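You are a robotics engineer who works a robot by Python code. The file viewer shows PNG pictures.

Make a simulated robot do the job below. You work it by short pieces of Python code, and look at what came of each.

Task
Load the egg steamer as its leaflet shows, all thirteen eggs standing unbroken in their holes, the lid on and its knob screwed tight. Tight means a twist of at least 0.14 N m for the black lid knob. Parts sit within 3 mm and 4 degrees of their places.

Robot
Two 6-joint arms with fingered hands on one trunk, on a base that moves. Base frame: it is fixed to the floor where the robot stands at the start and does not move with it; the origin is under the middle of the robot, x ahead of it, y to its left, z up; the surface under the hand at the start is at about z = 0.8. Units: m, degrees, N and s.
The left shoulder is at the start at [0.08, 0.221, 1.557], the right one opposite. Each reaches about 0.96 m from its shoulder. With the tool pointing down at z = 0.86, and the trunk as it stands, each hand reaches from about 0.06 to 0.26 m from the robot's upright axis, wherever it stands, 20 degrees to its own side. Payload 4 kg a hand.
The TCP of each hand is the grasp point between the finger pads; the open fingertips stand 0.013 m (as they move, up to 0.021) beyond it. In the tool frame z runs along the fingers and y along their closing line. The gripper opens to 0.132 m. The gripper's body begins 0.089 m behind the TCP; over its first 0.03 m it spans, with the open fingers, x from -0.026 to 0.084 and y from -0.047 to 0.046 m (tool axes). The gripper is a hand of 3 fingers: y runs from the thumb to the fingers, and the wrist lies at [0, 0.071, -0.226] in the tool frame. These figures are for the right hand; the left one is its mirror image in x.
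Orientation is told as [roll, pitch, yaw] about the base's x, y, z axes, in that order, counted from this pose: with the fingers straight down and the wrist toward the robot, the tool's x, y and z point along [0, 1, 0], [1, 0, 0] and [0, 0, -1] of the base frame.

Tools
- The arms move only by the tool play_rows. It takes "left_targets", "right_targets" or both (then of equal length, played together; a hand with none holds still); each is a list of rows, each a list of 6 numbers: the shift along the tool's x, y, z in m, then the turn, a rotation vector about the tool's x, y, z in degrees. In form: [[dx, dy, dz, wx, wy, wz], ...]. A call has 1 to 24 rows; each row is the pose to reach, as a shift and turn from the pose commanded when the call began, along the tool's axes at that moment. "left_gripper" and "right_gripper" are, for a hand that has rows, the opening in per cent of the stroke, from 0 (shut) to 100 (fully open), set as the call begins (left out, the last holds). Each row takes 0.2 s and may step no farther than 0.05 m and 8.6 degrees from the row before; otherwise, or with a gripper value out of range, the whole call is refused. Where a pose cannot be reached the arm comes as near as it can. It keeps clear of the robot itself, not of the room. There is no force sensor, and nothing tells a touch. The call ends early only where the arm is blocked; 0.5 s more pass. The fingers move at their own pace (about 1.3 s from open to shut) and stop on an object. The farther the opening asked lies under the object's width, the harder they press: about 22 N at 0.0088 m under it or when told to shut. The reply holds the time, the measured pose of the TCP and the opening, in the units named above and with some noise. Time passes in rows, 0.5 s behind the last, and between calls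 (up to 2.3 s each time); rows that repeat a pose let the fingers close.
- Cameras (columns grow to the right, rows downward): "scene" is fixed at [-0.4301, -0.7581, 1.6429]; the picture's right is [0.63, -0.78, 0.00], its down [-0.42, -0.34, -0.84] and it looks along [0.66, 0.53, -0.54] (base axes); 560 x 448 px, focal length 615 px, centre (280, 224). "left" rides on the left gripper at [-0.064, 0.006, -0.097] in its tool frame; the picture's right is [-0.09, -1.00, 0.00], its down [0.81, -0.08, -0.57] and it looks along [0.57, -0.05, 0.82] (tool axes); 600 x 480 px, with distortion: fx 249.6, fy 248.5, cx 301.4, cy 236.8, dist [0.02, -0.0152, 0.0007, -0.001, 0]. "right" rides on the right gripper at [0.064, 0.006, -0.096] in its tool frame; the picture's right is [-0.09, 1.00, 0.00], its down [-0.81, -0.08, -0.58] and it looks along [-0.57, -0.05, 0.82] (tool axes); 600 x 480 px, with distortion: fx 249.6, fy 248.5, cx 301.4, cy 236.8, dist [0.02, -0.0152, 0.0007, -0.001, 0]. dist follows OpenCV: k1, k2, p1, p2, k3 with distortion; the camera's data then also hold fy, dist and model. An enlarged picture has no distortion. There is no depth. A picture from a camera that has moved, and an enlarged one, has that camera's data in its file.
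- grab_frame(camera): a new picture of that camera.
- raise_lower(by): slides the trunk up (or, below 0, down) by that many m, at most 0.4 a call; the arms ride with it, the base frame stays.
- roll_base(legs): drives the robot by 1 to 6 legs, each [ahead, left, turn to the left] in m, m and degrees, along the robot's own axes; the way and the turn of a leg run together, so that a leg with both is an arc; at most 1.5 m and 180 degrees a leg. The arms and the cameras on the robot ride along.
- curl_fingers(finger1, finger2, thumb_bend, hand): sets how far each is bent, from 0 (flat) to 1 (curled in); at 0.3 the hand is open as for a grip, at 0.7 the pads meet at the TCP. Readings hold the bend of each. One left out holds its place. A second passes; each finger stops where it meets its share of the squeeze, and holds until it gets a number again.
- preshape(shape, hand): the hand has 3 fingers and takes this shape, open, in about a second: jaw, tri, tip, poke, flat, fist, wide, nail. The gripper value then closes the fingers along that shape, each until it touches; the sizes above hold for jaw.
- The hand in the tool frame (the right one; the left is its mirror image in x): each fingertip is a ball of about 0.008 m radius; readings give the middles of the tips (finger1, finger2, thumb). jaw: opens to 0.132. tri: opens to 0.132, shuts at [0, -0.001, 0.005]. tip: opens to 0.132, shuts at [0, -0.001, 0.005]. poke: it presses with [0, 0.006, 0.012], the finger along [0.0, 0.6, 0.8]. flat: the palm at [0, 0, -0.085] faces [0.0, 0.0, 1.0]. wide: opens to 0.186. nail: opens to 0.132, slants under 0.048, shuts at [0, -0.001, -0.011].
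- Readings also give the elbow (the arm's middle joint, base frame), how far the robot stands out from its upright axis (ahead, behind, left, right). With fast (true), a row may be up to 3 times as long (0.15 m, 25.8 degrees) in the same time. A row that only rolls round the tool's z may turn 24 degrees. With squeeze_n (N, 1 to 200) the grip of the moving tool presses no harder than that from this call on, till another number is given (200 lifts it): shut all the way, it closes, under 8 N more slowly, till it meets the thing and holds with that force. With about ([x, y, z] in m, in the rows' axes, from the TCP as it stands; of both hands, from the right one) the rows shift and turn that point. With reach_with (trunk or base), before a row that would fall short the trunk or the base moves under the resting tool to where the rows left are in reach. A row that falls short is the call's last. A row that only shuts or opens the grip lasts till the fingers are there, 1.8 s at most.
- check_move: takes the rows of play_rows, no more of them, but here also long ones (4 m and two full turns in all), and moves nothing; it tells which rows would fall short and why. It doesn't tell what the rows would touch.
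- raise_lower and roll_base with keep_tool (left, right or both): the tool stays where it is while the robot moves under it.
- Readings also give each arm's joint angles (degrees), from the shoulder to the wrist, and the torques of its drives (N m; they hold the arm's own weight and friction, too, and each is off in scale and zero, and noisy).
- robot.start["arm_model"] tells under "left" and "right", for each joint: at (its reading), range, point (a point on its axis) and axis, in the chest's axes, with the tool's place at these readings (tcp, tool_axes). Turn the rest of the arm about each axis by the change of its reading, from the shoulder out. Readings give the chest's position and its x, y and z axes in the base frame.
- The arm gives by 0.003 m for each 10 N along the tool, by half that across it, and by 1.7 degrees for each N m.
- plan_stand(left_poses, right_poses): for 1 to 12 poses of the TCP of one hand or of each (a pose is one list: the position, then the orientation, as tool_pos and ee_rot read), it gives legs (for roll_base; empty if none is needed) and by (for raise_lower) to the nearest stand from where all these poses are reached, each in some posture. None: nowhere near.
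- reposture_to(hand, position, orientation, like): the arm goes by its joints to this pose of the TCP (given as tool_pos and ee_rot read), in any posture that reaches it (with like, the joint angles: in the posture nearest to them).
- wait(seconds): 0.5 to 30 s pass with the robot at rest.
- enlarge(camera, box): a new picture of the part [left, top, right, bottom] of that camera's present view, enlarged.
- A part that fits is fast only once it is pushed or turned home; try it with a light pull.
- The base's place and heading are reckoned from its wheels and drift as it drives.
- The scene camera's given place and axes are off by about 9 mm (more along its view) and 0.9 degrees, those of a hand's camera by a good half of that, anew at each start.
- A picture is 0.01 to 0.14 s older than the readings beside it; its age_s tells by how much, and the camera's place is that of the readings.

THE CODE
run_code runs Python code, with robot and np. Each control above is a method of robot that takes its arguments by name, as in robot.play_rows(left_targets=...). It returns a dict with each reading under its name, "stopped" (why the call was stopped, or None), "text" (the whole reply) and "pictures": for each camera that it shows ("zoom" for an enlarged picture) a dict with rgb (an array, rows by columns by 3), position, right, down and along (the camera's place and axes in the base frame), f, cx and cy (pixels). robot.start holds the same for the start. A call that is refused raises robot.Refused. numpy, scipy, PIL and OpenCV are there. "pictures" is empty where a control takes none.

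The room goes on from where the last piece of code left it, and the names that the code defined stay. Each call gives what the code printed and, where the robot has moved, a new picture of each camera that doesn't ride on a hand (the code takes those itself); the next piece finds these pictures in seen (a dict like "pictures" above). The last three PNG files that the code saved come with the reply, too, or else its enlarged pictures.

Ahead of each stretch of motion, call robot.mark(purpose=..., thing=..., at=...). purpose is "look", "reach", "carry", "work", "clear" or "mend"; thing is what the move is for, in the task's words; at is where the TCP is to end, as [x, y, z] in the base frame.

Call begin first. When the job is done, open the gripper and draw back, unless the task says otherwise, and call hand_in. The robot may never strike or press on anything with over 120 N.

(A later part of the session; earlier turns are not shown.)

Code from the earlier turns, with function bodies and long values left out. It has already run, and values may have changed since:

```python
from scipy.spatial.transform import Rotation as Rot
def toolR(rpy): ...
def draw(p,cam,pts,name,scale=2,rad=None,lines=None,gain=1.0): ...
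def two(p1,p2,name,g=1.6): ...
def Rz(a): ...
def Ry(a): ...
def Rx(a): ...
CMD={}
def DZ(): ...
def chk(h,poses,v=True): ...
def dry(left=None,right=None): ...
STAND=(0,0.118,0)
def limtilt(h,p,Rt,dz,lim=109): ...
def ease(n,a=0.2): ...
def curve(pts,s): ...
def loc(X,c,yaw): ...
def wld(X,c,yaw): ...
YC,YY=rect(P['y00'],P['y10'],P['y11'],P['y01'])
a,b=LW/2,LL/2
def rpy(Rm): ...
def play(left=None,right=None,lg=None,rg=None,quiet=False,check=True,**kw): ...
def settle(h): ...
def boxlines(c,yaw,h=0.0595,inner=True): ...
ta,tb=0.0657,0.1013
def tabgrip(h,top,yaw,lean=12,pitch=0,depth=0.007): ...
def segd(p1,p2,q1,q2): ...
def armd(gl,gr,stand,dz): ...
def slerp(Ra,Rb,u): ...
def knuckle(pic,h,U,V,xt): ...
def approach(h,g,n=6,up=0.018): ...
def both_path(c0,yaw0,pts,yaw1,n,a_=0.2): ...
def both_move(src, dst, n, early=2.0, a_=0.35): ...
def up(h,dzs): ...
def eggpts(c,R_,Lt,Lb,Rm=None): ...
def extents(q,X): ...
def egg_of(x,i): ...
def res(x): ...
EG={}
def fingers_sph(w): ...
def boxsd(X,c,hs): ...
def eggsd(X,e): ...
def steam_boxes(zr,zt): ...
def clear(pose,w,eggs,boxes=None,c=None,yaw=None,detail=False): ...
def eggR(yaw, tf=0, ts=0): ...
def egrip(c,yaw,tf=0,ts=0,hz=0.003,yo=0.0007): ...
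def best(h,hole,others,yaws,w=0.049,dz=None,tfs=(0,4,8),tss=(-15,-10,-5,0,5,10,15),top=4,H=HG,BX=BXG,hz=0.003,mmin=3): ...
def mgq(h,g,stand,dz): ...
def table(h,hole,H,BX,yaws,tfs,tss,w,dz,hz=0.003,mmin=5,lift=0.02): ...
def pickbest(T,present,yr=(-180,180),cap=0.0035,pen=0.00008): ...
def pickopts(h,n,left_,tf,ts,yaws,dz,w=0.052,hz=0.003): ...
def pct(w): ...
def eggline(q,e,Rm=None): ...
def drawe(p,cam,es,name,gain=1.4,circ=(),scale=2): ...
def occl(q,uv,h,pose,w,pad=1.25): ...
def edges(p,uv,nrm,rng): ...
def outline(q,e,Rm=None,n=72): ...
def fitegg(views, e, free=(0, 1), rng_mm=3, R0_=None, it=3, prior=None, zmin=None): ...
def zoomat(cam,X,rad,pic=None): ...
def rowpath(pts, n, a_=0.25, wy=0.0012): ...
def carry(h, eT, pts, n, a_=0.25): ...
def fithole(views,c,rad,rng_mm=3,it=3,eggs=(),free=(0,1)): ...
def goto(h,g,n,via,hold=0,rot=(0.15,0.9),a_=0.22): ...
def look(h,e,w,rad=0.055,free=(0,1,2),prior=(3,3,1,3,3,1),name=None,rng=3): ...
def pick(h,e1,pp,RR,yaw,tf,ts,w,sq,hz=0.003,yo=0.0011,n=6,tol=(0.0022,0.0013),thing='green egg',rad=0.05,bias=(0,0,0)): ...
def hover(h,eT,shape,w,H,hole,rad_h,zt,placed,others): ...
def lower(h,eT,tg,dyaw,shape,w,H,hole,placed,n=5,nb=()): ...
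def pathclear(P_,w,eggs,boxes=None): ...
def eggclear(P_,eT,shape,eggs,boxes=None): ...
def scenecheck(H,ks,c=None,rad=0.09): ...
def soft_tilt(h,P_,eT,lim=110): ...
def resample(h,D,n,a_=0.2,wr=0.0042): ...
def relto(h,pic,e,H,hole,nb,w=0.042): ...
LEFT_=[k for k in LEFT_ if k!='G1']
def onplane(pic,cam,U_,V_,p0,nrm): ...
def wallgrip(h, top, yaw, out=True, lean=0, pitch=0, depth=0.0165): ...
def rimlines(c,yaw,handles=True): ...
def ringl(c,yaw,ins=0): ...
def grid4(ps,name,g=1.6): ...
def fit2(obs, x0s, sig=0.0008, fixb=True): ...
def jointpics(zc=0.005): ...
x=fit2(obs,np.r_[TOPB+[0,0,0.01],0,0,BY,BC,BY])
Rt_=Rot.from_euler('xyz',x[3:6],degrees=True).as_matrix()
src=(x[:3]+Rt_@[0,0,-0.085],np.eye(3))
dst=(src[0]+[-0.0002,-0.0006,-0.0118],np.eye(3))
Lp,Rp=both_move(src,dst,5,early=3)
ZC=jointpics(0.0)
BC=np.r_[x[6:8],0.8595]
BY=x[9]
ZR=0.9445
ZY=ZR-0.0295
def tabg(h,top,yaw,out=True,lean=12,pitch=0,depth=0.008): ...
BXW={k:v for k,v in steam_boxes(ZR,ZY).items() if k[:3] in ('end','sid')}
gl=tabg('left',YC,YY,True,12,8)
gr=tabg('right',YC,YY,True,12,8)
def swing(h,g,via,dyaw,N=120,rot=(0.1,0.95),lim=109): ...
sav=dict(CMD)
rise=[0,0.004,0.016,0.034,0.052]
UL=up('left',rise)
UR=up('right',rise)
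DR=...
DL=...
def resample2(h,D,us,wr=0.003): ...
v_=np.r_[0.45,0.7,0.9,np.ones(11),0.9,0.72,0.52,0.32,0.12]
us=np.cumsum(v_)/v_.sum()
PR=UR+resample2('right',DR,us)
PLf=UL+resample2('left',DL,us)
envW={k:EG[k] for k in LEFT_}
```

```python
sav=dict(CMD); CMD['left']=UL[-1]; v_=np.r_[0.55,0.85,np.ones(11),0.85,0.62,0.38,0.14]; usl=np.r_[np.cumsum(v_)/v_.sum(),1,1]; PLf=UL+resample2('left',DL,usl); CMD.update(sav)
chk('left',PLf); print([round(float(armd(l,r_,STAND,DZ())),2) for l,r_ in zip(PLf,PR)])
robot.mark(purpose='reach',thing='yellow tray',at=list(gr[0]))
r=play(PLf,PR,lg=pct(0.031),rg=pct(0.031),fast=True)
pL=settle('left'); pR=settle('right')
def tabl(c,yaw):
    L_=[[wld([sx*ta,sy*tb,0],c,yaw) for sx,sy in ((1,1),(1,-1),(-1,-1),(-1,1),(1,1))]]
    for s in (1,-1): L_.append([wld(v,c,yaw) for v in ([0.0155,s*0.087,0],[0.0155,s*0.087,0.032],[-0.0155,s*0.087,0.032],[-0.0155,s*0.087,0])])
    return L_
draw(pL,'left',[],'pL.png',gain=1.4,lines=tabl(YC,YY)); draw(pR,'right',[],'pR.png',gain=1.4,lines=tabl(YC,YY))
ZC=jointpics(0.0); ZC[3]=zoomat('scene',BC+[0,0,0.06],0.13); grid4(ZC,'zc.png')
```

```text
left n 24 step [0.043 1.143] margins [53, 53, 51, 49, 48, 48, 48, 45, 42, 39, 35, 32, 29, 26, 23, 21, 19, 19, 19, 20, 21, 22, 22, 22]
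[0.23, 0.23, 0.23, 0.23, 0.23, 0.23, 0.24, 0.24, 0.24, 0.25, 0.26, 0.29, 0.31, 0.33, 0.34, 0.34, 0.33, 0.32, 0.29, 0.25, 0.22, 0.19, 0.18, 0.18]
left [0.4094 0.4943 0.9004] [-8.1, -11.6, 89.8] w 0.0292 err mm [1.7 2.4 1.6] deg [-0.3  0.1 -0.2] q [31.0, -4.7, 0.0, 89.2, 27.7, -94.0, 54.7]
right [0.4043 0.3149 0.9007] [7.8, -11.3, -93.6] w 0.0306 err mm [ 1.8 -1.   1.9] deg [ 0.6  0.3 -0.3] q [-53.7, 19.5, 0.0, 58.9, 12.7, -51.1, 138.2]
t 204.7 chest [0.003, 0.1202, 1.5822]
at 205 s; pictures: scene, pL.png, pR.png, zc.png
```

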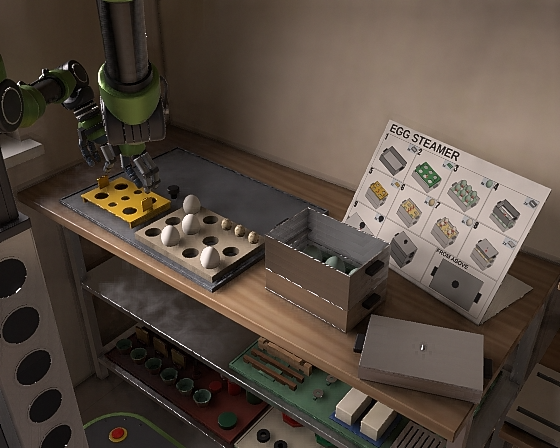

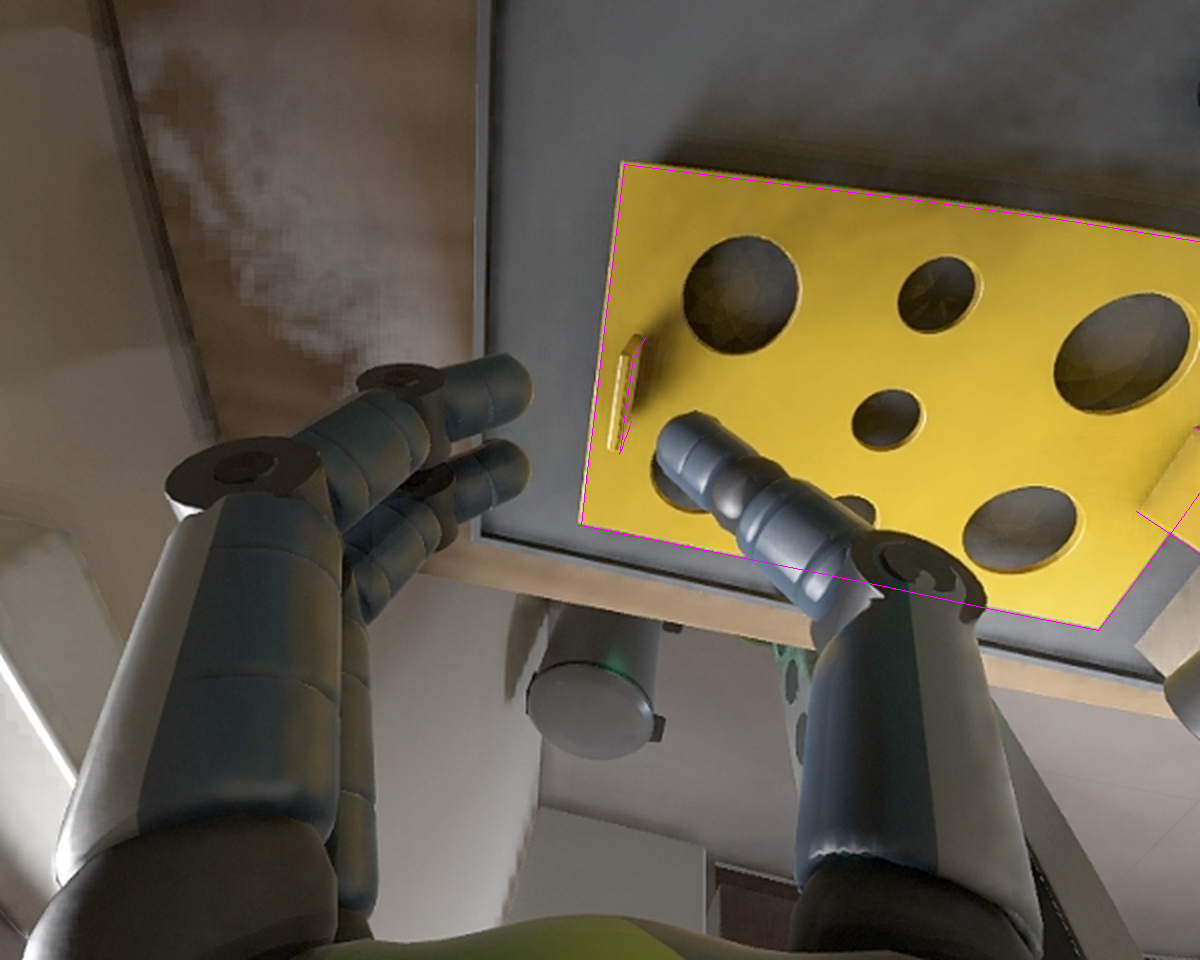

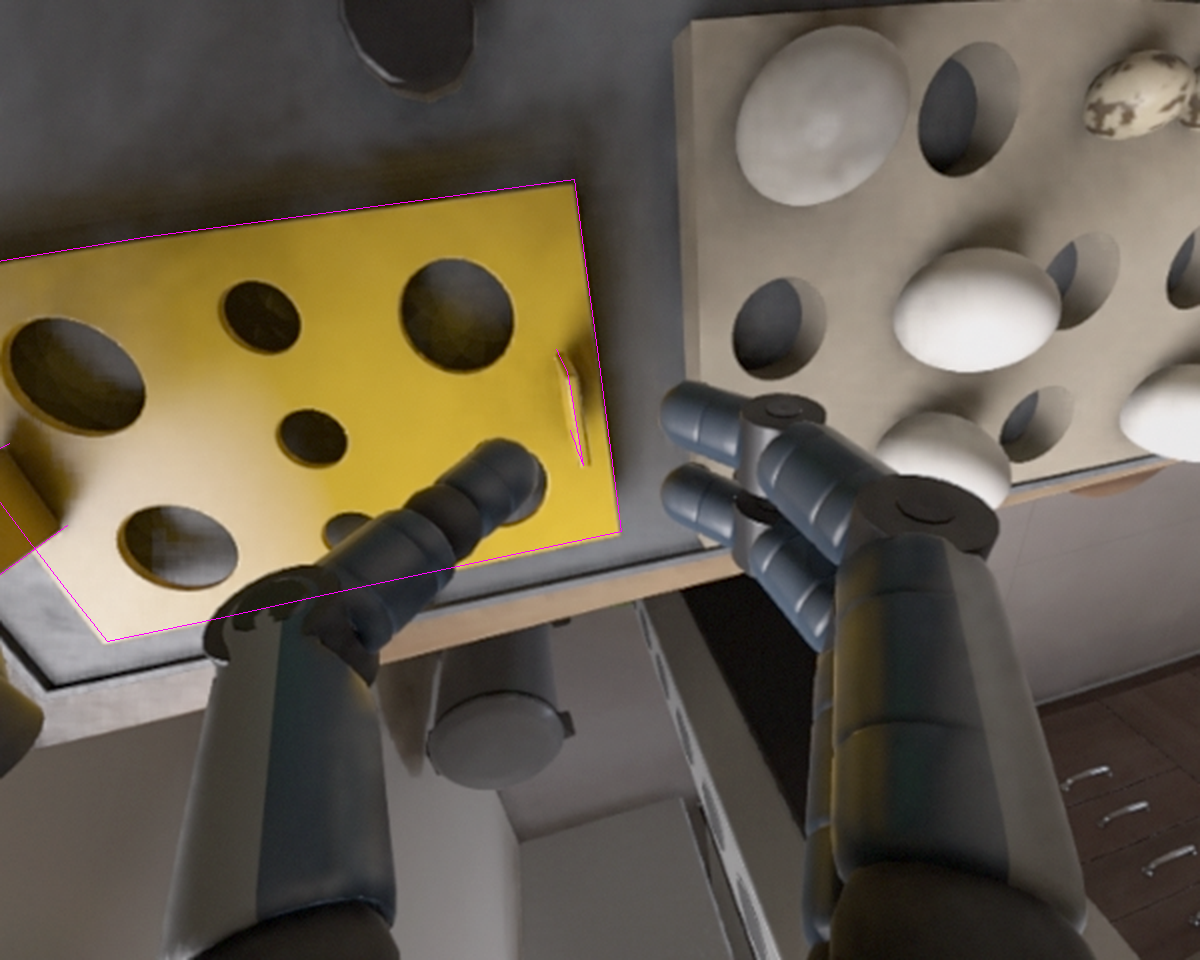

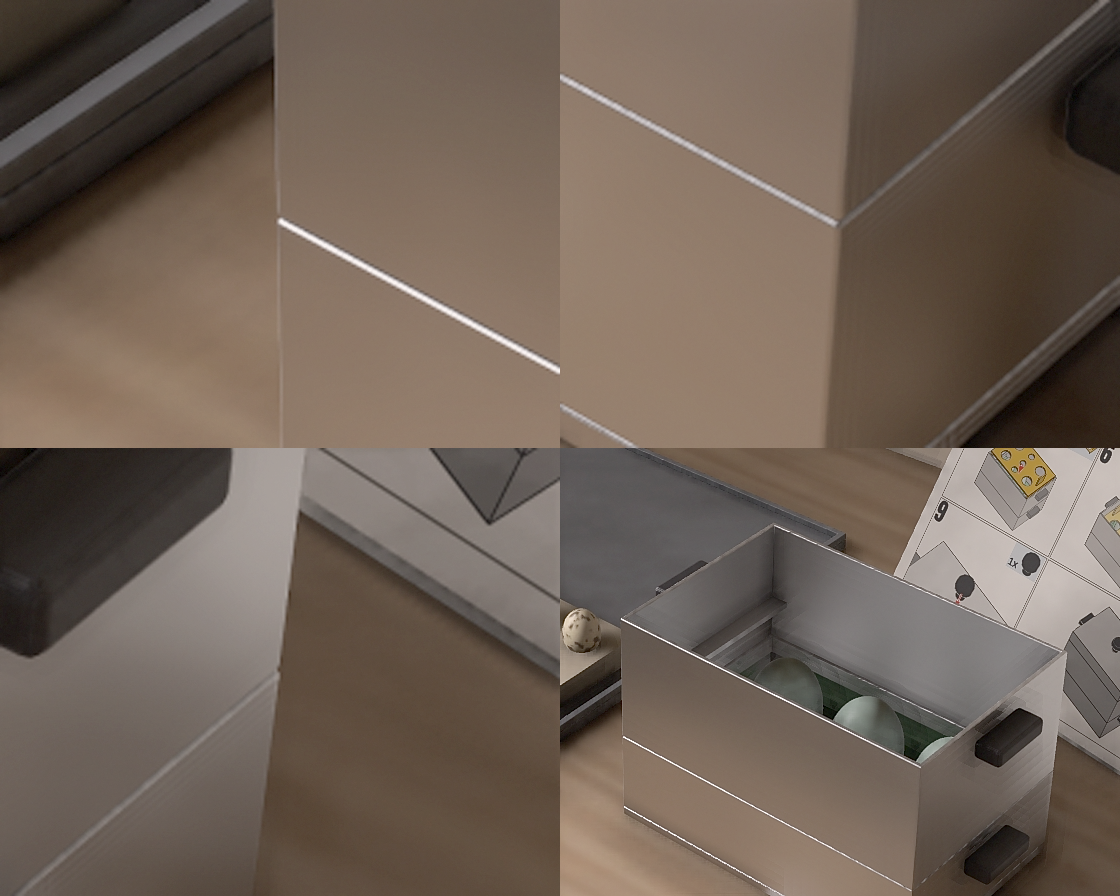

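```python
YH={'n-':(-0.032,-0.0578),'f-':(0.032,-0.0578),'n+':(-0.032,0.0578),'f+':(0.032,0.0578),'qn':(-0.041,0),'qm':(0,0),'qf':(0.041,0)}
YR={k:(0.0115 if k[0]=='q' else 0.019) for k in YH}
for h,p_,ks in (('left',pL,('f+','qf','qm','f-','n-')),('right',pR,('f-','qf','qm','f+','n+'))):
    for k in ks:
        c=wld([*YH[k],0],YC,YY); z_=zoomat(h,c,0.04,p_); print(h,k,end=' '); fithole([(z_,h,(h,CMD[h],0.03))],c,YR[k],rng_mm=1.6,free=(0,1,3))
robot.mark(purpose='reach',thing='yellow tray',at=list(gr[0]))
gl=tabg('left',YC+[0.0003,0.0003,0],YY,True,12,8); gr=tabg('right',YC+[-0.0003,0,0],YY,True,12,8)
r=play(approach('left',gl,6,0.025),approach('right',gr,6,0.025),lg=10,rg=10)
pL=settle('left'); pR=settle('right')
for h in ('left','right'):
    p_,R__=CMD[h]; print(h,np.round([loc(p_+R__@t,YC,YY) for t in np.array(r[h+'_fingertips'])],4).tolist())
bl0=robot.enlarge(camera='left',box=[190,130,410,306])['pictures']['zoom']; br0=robot.enlarge(camera='right',box=[190,130,410,306])['pictures']['zoom']; two(bl0,br0,'two.png')
```

```text
left f+ hole [ 1.16  1.07  0.   -1.01] n 90 inl 85 med 0.03
left qf hole [ 0.94  0.73  0.   -0.39] n 90 inl 61 med 0.11
left qm hole [ 0.86  0.85  0.   -0.34] n 90 inl 67 med 0.13
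left f- hole [ 0.89  0.85  0.   -0.66] n 90 inl 66 med 0.13
left n- hole [ 0.99  0.89  0.   -0.58] n 75 inl 61 med 0.09
right f- hole [-0.69  0.63  0.   -1.03] n 90 inl 87 med 0.04
right qf hole [-0.74  0.23  0.   -1.  ] n 90 inl 75 med 0.18
right qm hole [-0.33  0.33  0.   -1.07] n 90 inl 65 med 0.21
right f+ hole [-0.83  1.6   0.   -0.16] n 82 inl 66 med 0.08
right n+ hole [-0.9   1.74  0.   -0.11] n 82 inl 77 med 0.04
left [0.4063 0.4916 0.8585] [-8.2, -11.6, 89.8] w 0.0198 err mm [-1.7 -0.6 -0.3] deg [-0.3 -0.  -0.2] q [30.8, -3.4, 0.0, 80.8, 27.7, -87.5, 51.5]
right [0.4034 0.3163 0.8585] [8.3, -12.1, -93.3] w 0.0183 err mm [ 1.2  0.4 -0.3] deg [-0.2 -0.1  0.1] q [-54.1, 23.6, 0.0, 44.9, 13.9, -41.8, 135.4]
t 206.2 chest [0.0031, 0.1204, 1.5822]
left [[0.0114, 0.1065, 0.0296], [-0.0116, 0.1066, 0.0256], [0.0004, 0.071, 0.021]]
right [[0.0117, -0.1049, 0.0295], [-0.0118, -0.1053, 0.0253], [0.0011, -0.0712, 0.022]]
at 206 s; pictures: scene, two.png
```

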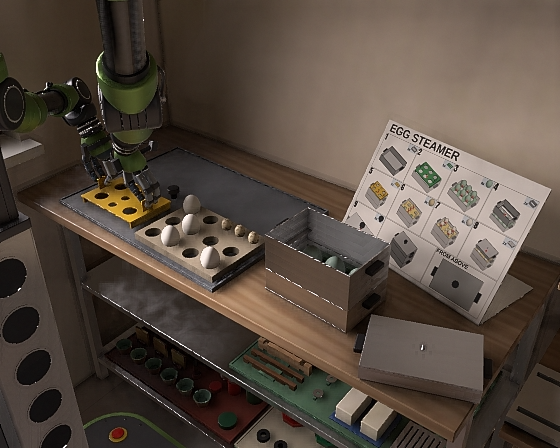

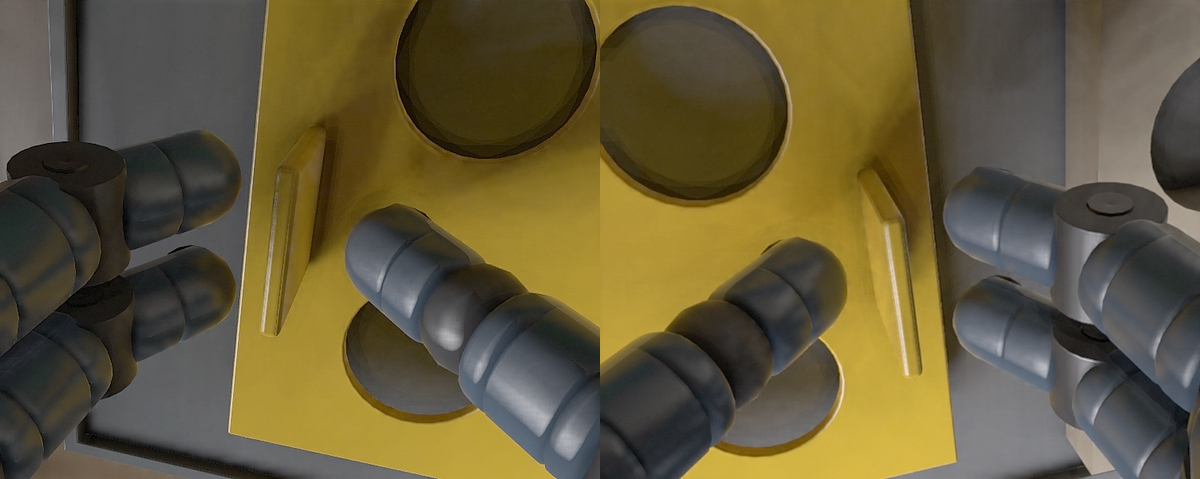

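```python
r=play([CMD['left']],[CMD['right']],lg=0,rg=0,squeeze_n=18,check=False)
bl0=robot.enlarge(camera='left',box=[190,130,410,306])['pictures']['zoom']; br0=robot.enlarge(camera='right',box=[190,130,410,306])['pictures']['zoom']
print(r['left_fingertips'],r['right_fingertips'])
robot.mark(purpose='carry',thing='yellow tray',at=list(tabg('right',np.r_[BC[:2],ZY+0.01],BY,True,12,8)[0]))
zs_=[0.003,0.011,0.022,0.030]
r=play(up('left',zs_),up('right',zs_))
bl1=robot.enlarge(camera='left',box=[190,130,410,306])['pictures']['zoom']; br1=robot.enlarge(camera='right',box=[190,130,410,306])['pictures']['zoom']
grid4([bl0,br0,bl1,br1],'cmp.png')
c0=YC+[0,0,0.03]; hoverY=np.r_[BC[:2],ZR+0.022+0.010]
ptsY=[c0+[0,-0.006,0.03],c0+[0.003,-0.05,0.075],[0.42,0.12,0.975],[0.428,-0.02,0.992],hoverY+[0.001,0.03,0.014],hoverY]
Lp,Rp=both_path(c0,YY,ptsY,BY,24)
chk('left',Lp); chk('right',Rp); print([round(float(armd(l,r_,STAND,DZ())),2) for l,r_ in zip(Lp,Rp)]); print(np.round(curve([c0]+ptsY,ease(24,0.2)),3).tolist()); dry(Lp,Rp)
```

```text
left [0.4069 0.4918 0.8576] [-8.1, -11.6, 89.8] w 0.0014 err mm [-1.2 -1.1 -1.7] deg [0.  0.1 0. ] q [30.9, -3.4, 0.0, 80.7, 27.7, -87.5, 51.5]
right [0.4036 0.3161 0.8581] [8.3, -12.1, -93.2] w 0.0014 err mm [ 0.5 -0.1 -1.1] deg [-0.  -0.   0.1] q [-54.0, 23.6, 0.0, 44.9, 13.9, -41.8, 135.3]
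t 207.7 chest [0.0033, 0.1205, 1.5821]
[[-0.0123, 0.0081, 0.0049], [0.0113, 0.0067, 0.0057], [-0.0003, -0.0079, 0.003]] [[0.0122, 0.0076, 0.0042], [-0.0114, 0.008, 0.0054], [-0.0003, -0.0068, 0.0031]]
left [0.4057 0.4907 0.8886] [-8.1, -11.6, 89.7] w 0.0012 err mm [-2.4 -2.2 -0.7] deg [ 0.   0.1 -0.1] q [31.0, -4.8, 0.0, 87.3, 27.7, -92.2, 53.8]
right [0.4027 0.3166 0.8882] [8.3, -12.1, -93.2] w 0.0011 err mm [-0.4  0.4 -1. ] deg [-0.  -0.   0.1] q [-54.1, 20.5, 0.0, 55.1, 12.3, -48.7, 137.7]
t 209.1 chest [0.003, 0.1203, 1.5822]
left n 24 step [0.035 0.069] margins [22, 21, 19, 16, 16, 17, 19, 21, 23, 25, 27, 29, 30, 31, 32, 34, 35, 37, 39, 38, 37, 36, 36, 36]
right n 24 step [0.035 0.069] margins [34, 33, 33, 33, 34, 36, 39, 41, 39, 36, 34, 32, 29, 25, 22, 19, 16, 13, 11, 8, 7, 7, 7, 7]
[0.18, 0.18, 0.18, 0.19, 0.19, 0.2, 0.21, 0.21, 0.21, 0.21, 0.21, 0.21, 0.21, 0.21, 0.21, 0.21, 0.21, 0.21, 0.2, 0.2, 0.19, 0.19, 0.18, 0.18]
[[0.406, 0.404, 0.864], [0.406, 0.402, 0.875], [0.406, 0.397, 0.892], [0.407, 0.384, 0.913], [0.408, 0.358, 0.933], [0.41, 0.326, 0.945], [0.412, 0.292, 0.952], [0.414, 0.258, 0.958], [0.415, 0.223, 0.963], [0.417, 0.189, 0.967], [0.418, 0.155, 0.971], [0.42, 0.12, 0.975], [0.422, 0.086, 0.98], [0.424, 0.052, 0.986], [0.426, 0.018, 0.99], [0.428, -0.017, 0.992], [0.429, -0.052, 0.992], [0.431, -0.086, 0.992], [0.432, -0.121, 0.992], [0.433, -0.153, 0.991], [0.433, -0.179, 0.99], [0.433, -0.195, 0.984], [0.432, -0.205, 0.978], [0.432, -0.208, 0.976]]
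every row is in reach
left fingertips at the last pose, as now bent (base frame): [[0.449, -0.113, 1.0], [0.426, -0.112, 0.996], [0.437, -0.128, 0.997]]
right fingertips at the last pose, as now bent (base frame): [[0.439, -0.305, 1.004], [0.415, -0.304, 1.0], [0.428, -0.289, 1.001]]
at 209 s; pictures: scene, cmp.png
```

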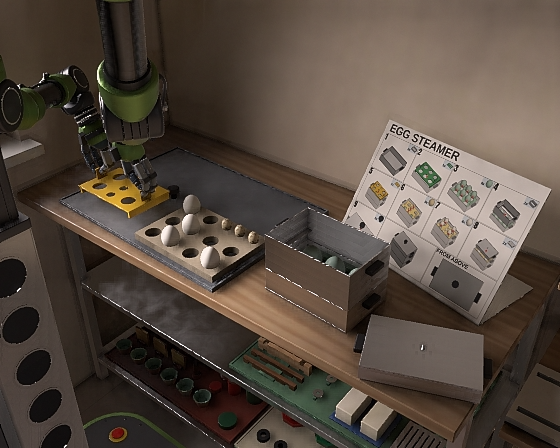

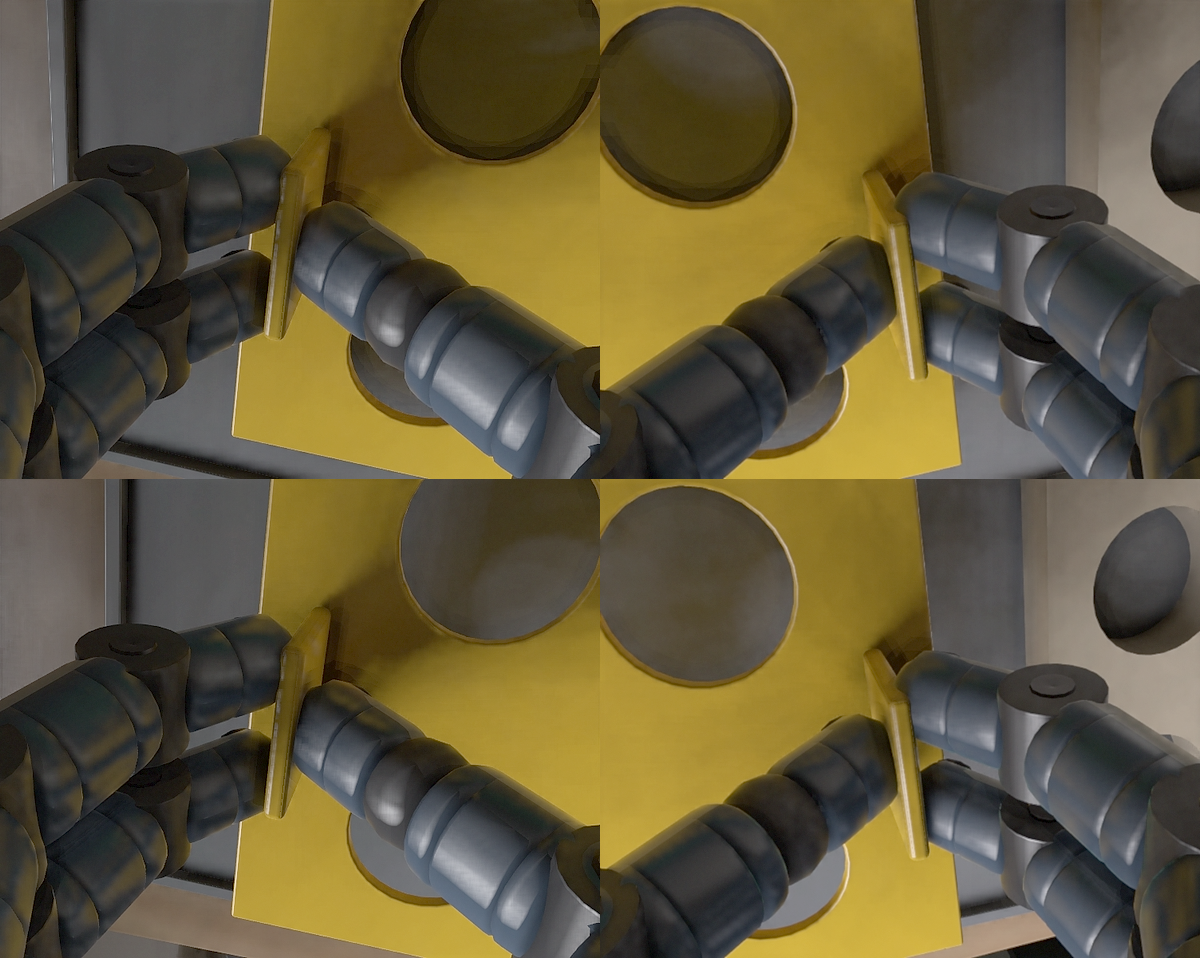

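```python
r=play(Lp,Rp)
pL=robot.grab_frame(camera='left')['pictures']['left']; pR=robot.grab_frame(camera='right')['pictures']['right']
RIM=np.r_[BC[:2],ZR]
zs=zoomat('scene',RIM+[0,0,0.01],0.115); draw(zs,'scene',[],'zs.png',gain=1.5)
draw(pL,'left',[],'pL.png',gain=1.6); draw(pR,'right',[],'pR.png',gain=1.6)
```

```text
left [ 0.4378 -0.1218  1.0009] [-8.1, -12.3, 88.9] w 0.002 err mm [ 1.5 -3.  -4.5] deg [0.7 0.  0.5] q [-53.5, 26.5, 0.0, 65.4, 12.6, -65.8, 136.2]
right [ 0.4278 -0.2984  1.0047] [8.2, -11.9, -94.6] w 0.0008 err mm [ 0.5 -3.1 -0.7] deg [ 0.2  0.1 -0. ] q [34.5, -0.5, 0.0, 102.3, 29.3, -108.3, 64.1]
t 214.4 chest [0.0026, 0.1158, 1.582]
at 214 s; pictures: scene, zs.png, pL.png, pR.png
```

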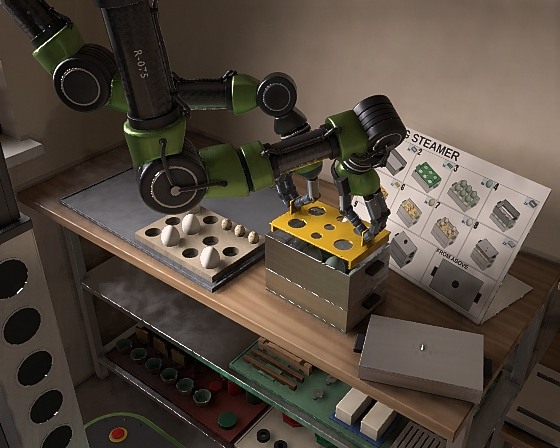

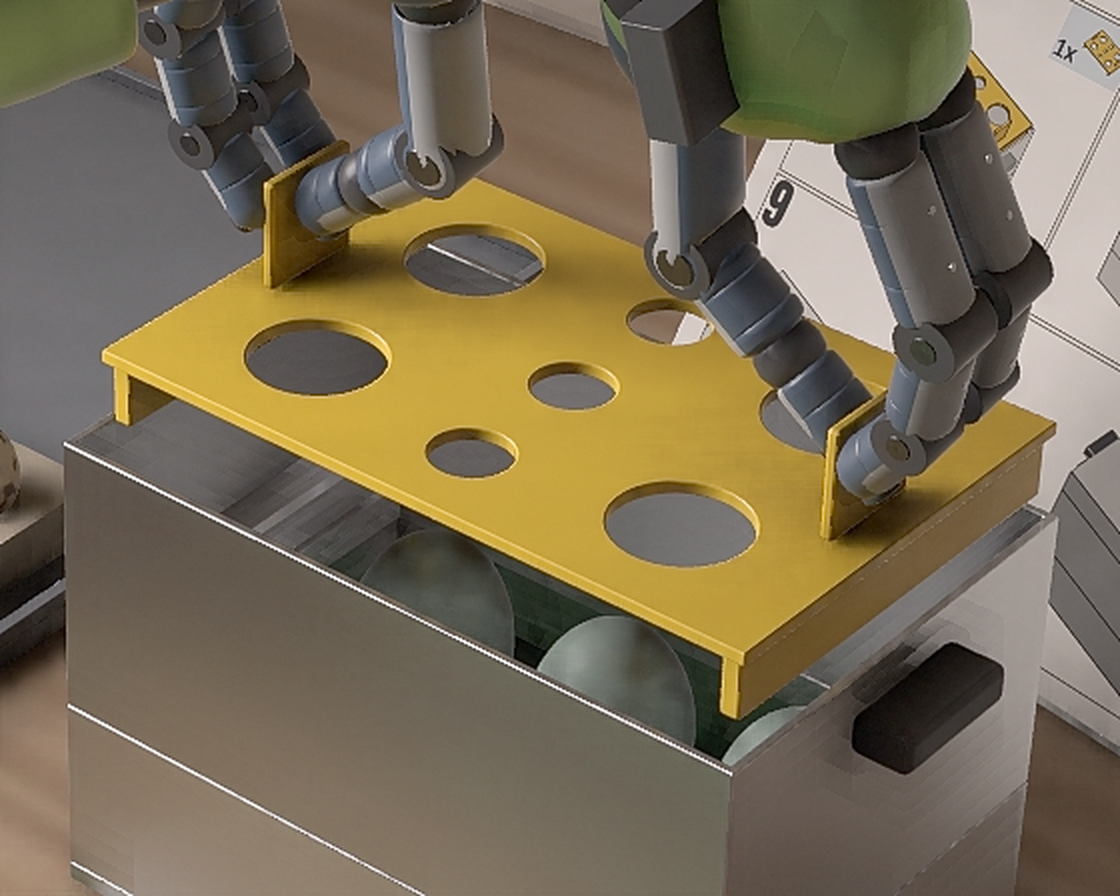

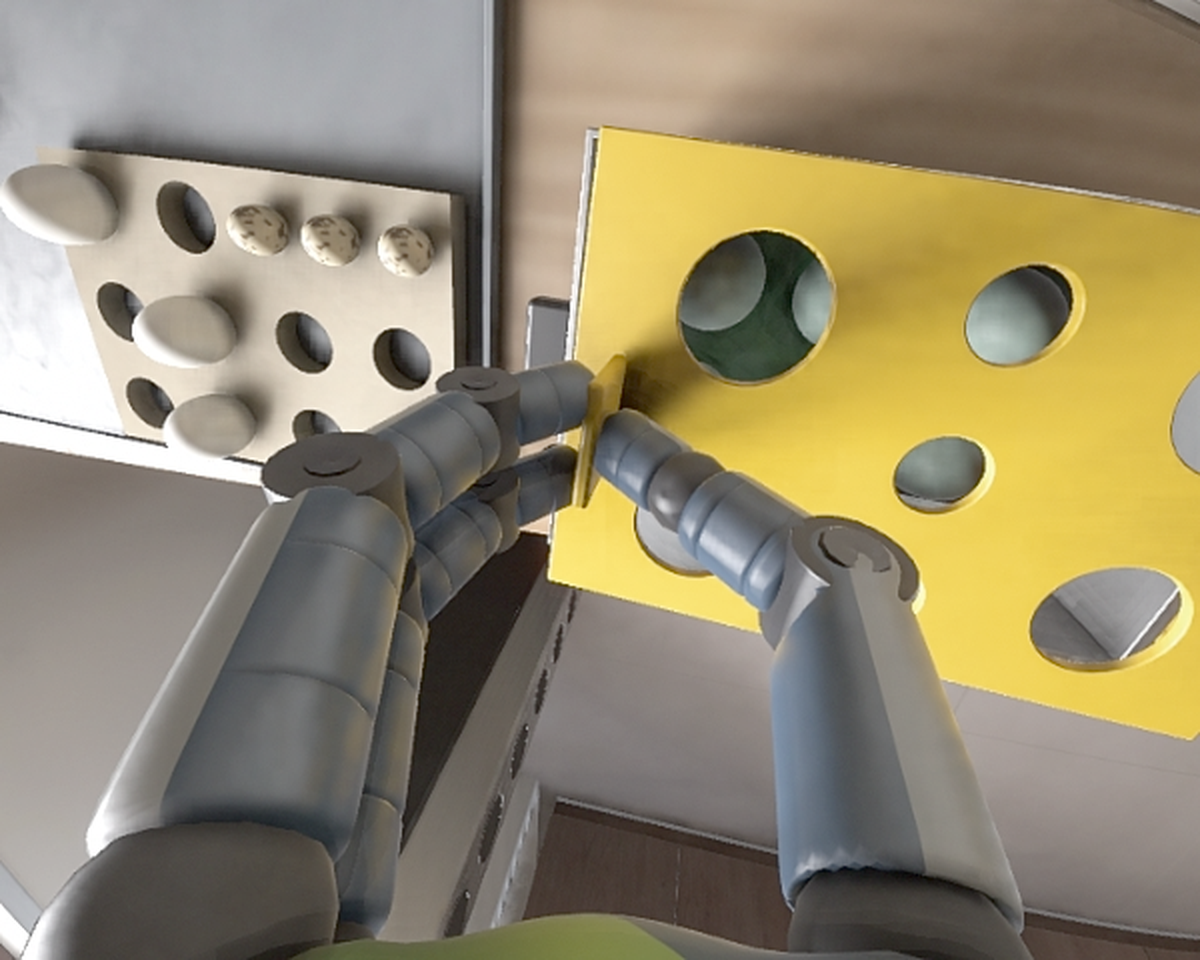

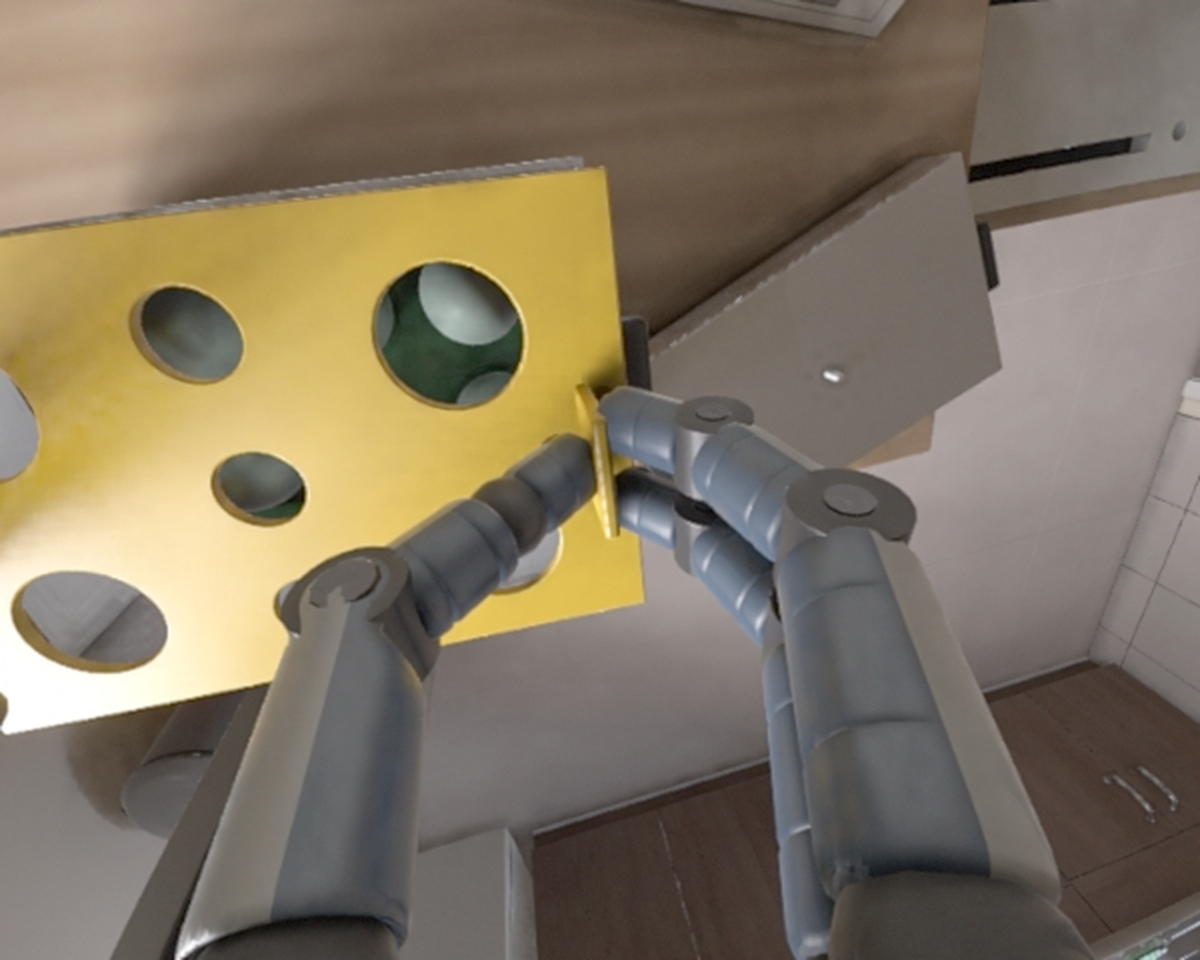

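```python
obs=[(0,zs,'scene',102,351,[-ta,tb,0]),(0,zs,'scene',741,657,[-ta,-tb,0]),(0,zs,'scene',1057,424,[ta,-tb,0]),
(1,zs,'scene',64,443,[-a,b,0]),(1,zs,'scene',731,772,[-a,-b,0]),(1,zs,'scene',1058,518,[a,-b,0]),
(0,pL,'left',601,126,[ta,tb,0]),(0,pL,'left',549,580,[-ta,tb,0]),(0,pL,'left',1193,740,[-ta,-tb,0]),(1,pL,'left',587,127,[a,b,0]),
(0,pR,'right',607,167,[ta,-tb,0]),(0,pR,'right',644,602,[-ta,-tb,0]),(0,pR,'right',3,733,[-ta,tb,0]),(1,pR,'right',582,156,[a,-b,0])]
x=fit2(obs,np.r_[hoverY,0,0,BY,RIM,BY])
Rt_=Rot.from_euler('xyz',x[3:6],degrees=True).as_matrix()
for sx,sy in ((1,1),(1,-1),(-1,-1),(-1,1)): print(sx,sy,np.round((loc(x[:3]+Rt_@[sx*ta,sy*tb,0],x[6:9],x[9])-[sx*ta,sy*tb,0])*1000,1))
assert np.linalg.norm(x[:2]-x[6:8])<0.006 and abs(x[5]-x[9])<2
src=(x[:3],Rt_); dst=(x[6:9]+[0,-0.0003,0.007],Rz(x[9]))
Lp,Rp=both_move(src,dst,6,early=3.0)
r=play(Lp,Rp)
pL=robot.grab_frame(camera='left')['pictures']['left']; pR=robot.grab_frame(camera='right')['pictures']['right']
zs=zoomat('scene',RIM+[0,0,0.0],0.115); draw(zs,'scene',[],'zs.png',gain=1.5)
draw(pL,'left',[],'pL.png',gain=1.6); draw(pR,'right',[],'pR.png',gain=1.6)
```

```text
res [0.4 0.4 0.5 0.3 0.4 0.8 0.5 0.3 0.8 0.5 0.2 0.3 0.4 0.3]
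held [ 0.4327 -0.2107  0.9746 -0.8181  0.0606 -3.8867] fixed [ 0.4326 -0.2067  0.9446 -3.0739] cams [-0.3 -0.2 -0.2 -0.5  0.2 -1.3]
1 1 [ 1.7 -5.  28.6]
1 -1 [-1.1 -4.9 31.4]
-1 -1 [-1.1 -3.1 31.6]
-1 1 [ 1.7 -3.1 28.7]
left [ 0.4364 -0.119   0.979 ] [-8.4, -12.7, 89.5] w 0.002 err mm [ 1.5 -3.5 -4.6] deg [ 0.3 -0.1  0.2] q [-53.6, 26.4, 0.0, 61.8, 12.2, -62.3, 136.1]
right [ 0.4281 -0.2951  0.981 ] [8.2, -11.3, -93.7] w 0.0007 err mm [-0.2 -3.1 -0.1] deg [-0.   0.1  0. ] q [34.3, -0.5, 0.0, 98.3, 29.2, -105.4, 61.8]
t 216.1 chest [0.0026, 0.1159, 1.582]
at 216 s; pictures: scene, zs.png, pL.png, pR.png
```

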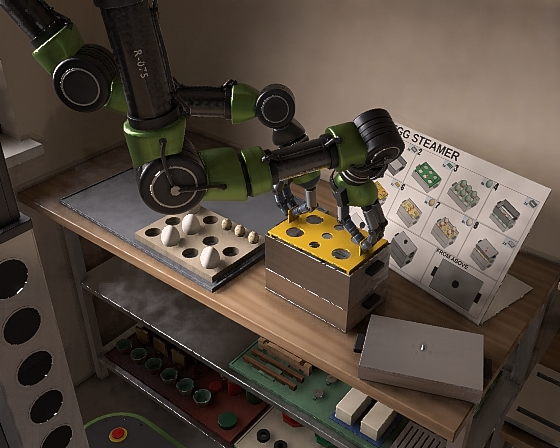

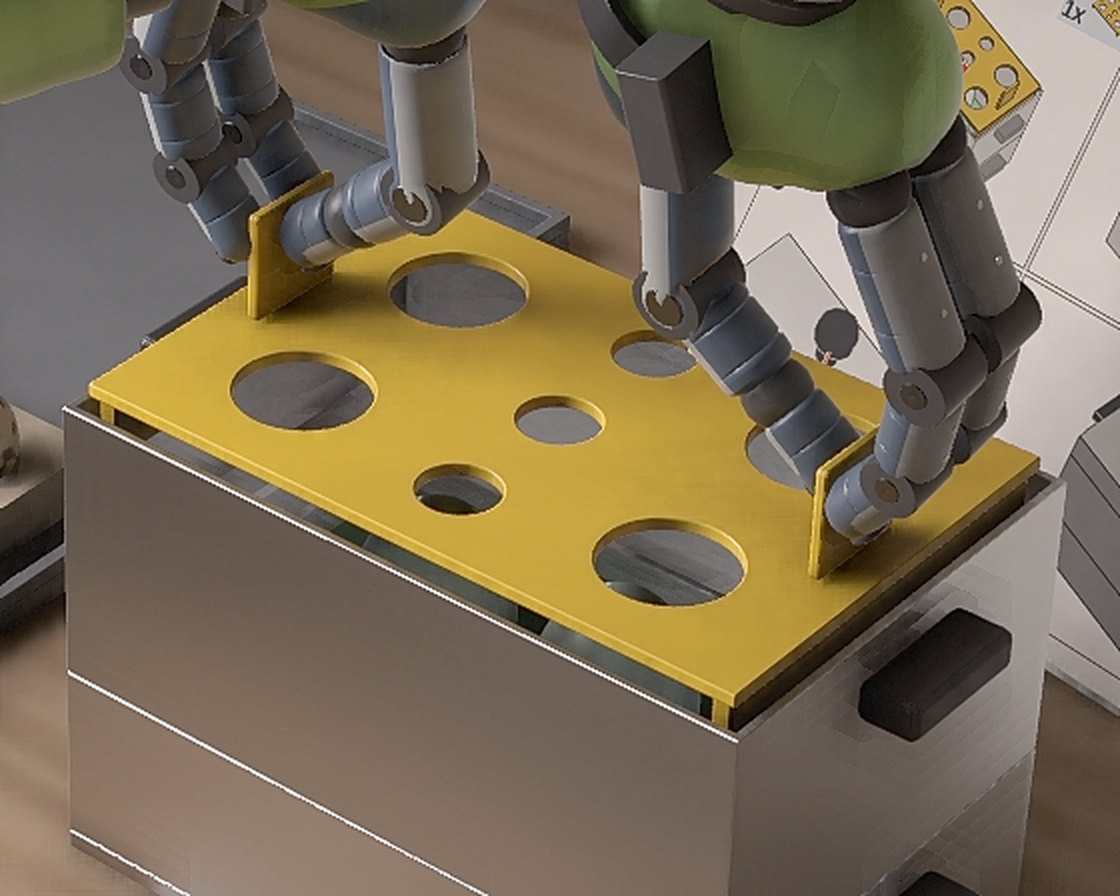

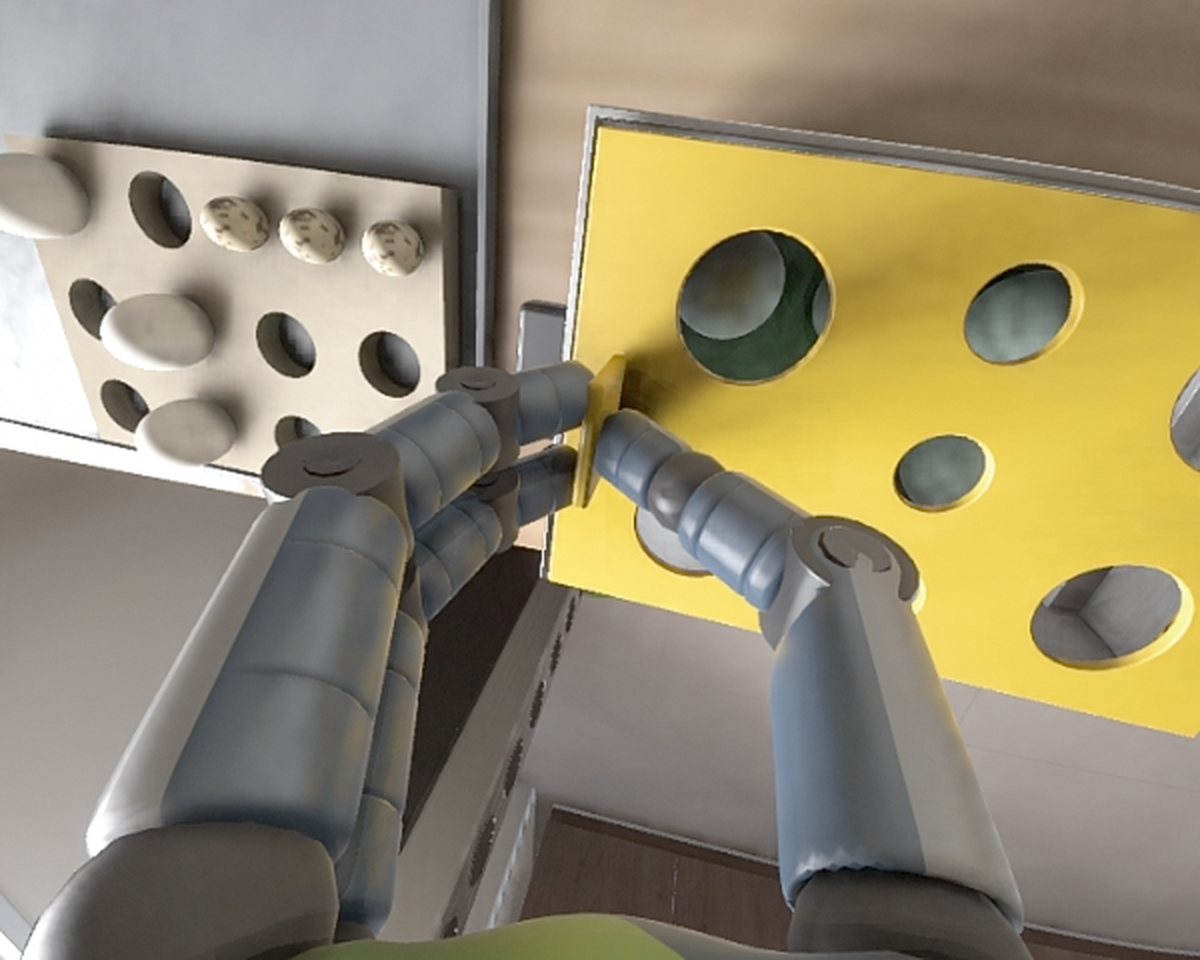

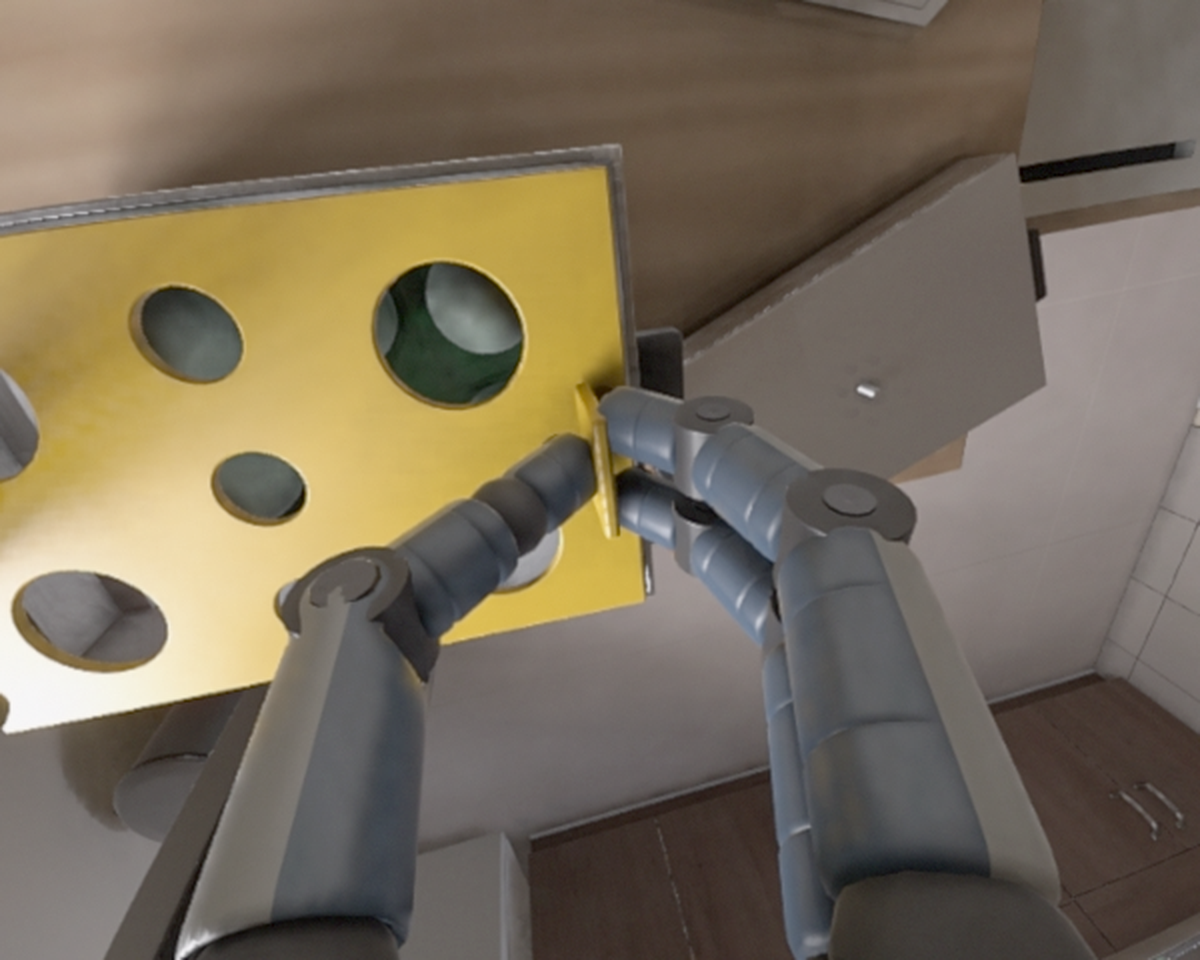

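```python
obs=[(0,zs,'scene',89,384,[-ta,tb,0]),(0,zs,'scene',735,696,[-ta,-tb,0]),(0,zs,'scene',1041,459,[ta,-tb,0]),
(1,zs,'scene',62,408,[-a,b,0]),(1,zs,'scene',738,742,[-a,-b,0]),(1,zs,'scene',1065,481,[a,-b,0]),
(0,pL,'left',599,126,[ta,tb,0]),(0,pL,'left',549,580,[-ta,tb,0]),(0,pL,'left',1194,736,[-ta,-tb,0]),(1,pL,'left',589,104,[a,b,0]),(1,pL,'left',540,577,[-a,b,0]),
(0,pR,'right',607,167,[ta,-tb,0]),(0,pR,'right',644,602,[-ta,-tb,0]),(0,pR,'right',3,733,[-ta,tb,0]),(1,pR,'right',621,144,[a,-b,0]),(1,pR,'right',654,594,[-a,-b,0])]
x=fit2(obs,np.r_[RIM+[0,0,0.007],0,0,BY,RIM,BY])
Rt_=Rot.from_euler('xyz',x[3:6],degrees=True).as_matrix()
for sx,sy in ((1,1),(1,-1),(-1,-1),(-1,1)): print(sx,sy,np.round((loc(x[:3]+Rt_@[sx*ta,sy*tb,0],x[6:9],x[9])-[sx*ta,sy*tb,0])*1000,1))
assert np.linalg.norm(x[:2]-x[6:8])<0.002 and abs(x[5]-x[9])<0.8
src=(x[:3],Rt_); dst=(x[6:9]+[0,0,-0.0195],Rz(x[9]))
Lp,Rp=both_move(src,dst,7,early=4.0)
r=play(Lp,Rp)
pL=robot.grab_frame(camera='left')['pictures']['left']; pR=robot.grab_frame(camera='right')['pictures']['right']
ZC=[zoomat('scene',wld([0,s*0.1,0.003],RIM,BY),0.035) for s in (1,-1)]+[zoomat('scene',RIM,0.115)]*2; grid4(ZC,'zc.png')
draw(pL,'left',[],'pL.png',gain=1.6); draw(pR,'right',[],'pR.png',gain=1.6)
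```

```text
res [0.3 0.2 0.4 0.6 0.2 0.4 0.6 0.4 0.8 0.2 0.3 0.5 0.6 0.9 0.6 0.1]
held [ 0.4327 -0.2066  0.9516 -0.2672  0.3832 -3.0262] fixed [ 0.4323 -0.2069  0.9446 -2.962 ] cams [ 0.1 -0.  -0.4 -0.5 -0.8 -1.2]
1 1 [0.5 0.2 6.1]
1 -1 [0.3 0.2 7. ]
-1 -1 [0.3 0.4 7.9]
-1 1 [0.5 0.4 6.9]
left [ 0.4343 -0.1191  0.9534] [-8.7, -13.2, 89.6] w 0.0019 err mm [ 0.2 -3.2 -4.1] deg [ 0.5 -0.   0.2] q [-54.0, 27.4, 0.0, 55.9, 12.1, -57.5, 135.4]
right [ 0.4279 -0.2939  0.9539] [8.8, -11.2, -94.1] w 0.0008 err mm [ 0.1 -1.4 -0.3] deg [-0.2 -0.1 -0.3] q [34.6, -0.7, 0.0, 94.1, 28.9, -101.2, 59.1]
t 217.8 chest [0.0026, 0.1158, 1.582]
at 218 s; pictures: scene, zc.png, pL.png, pR.png
```

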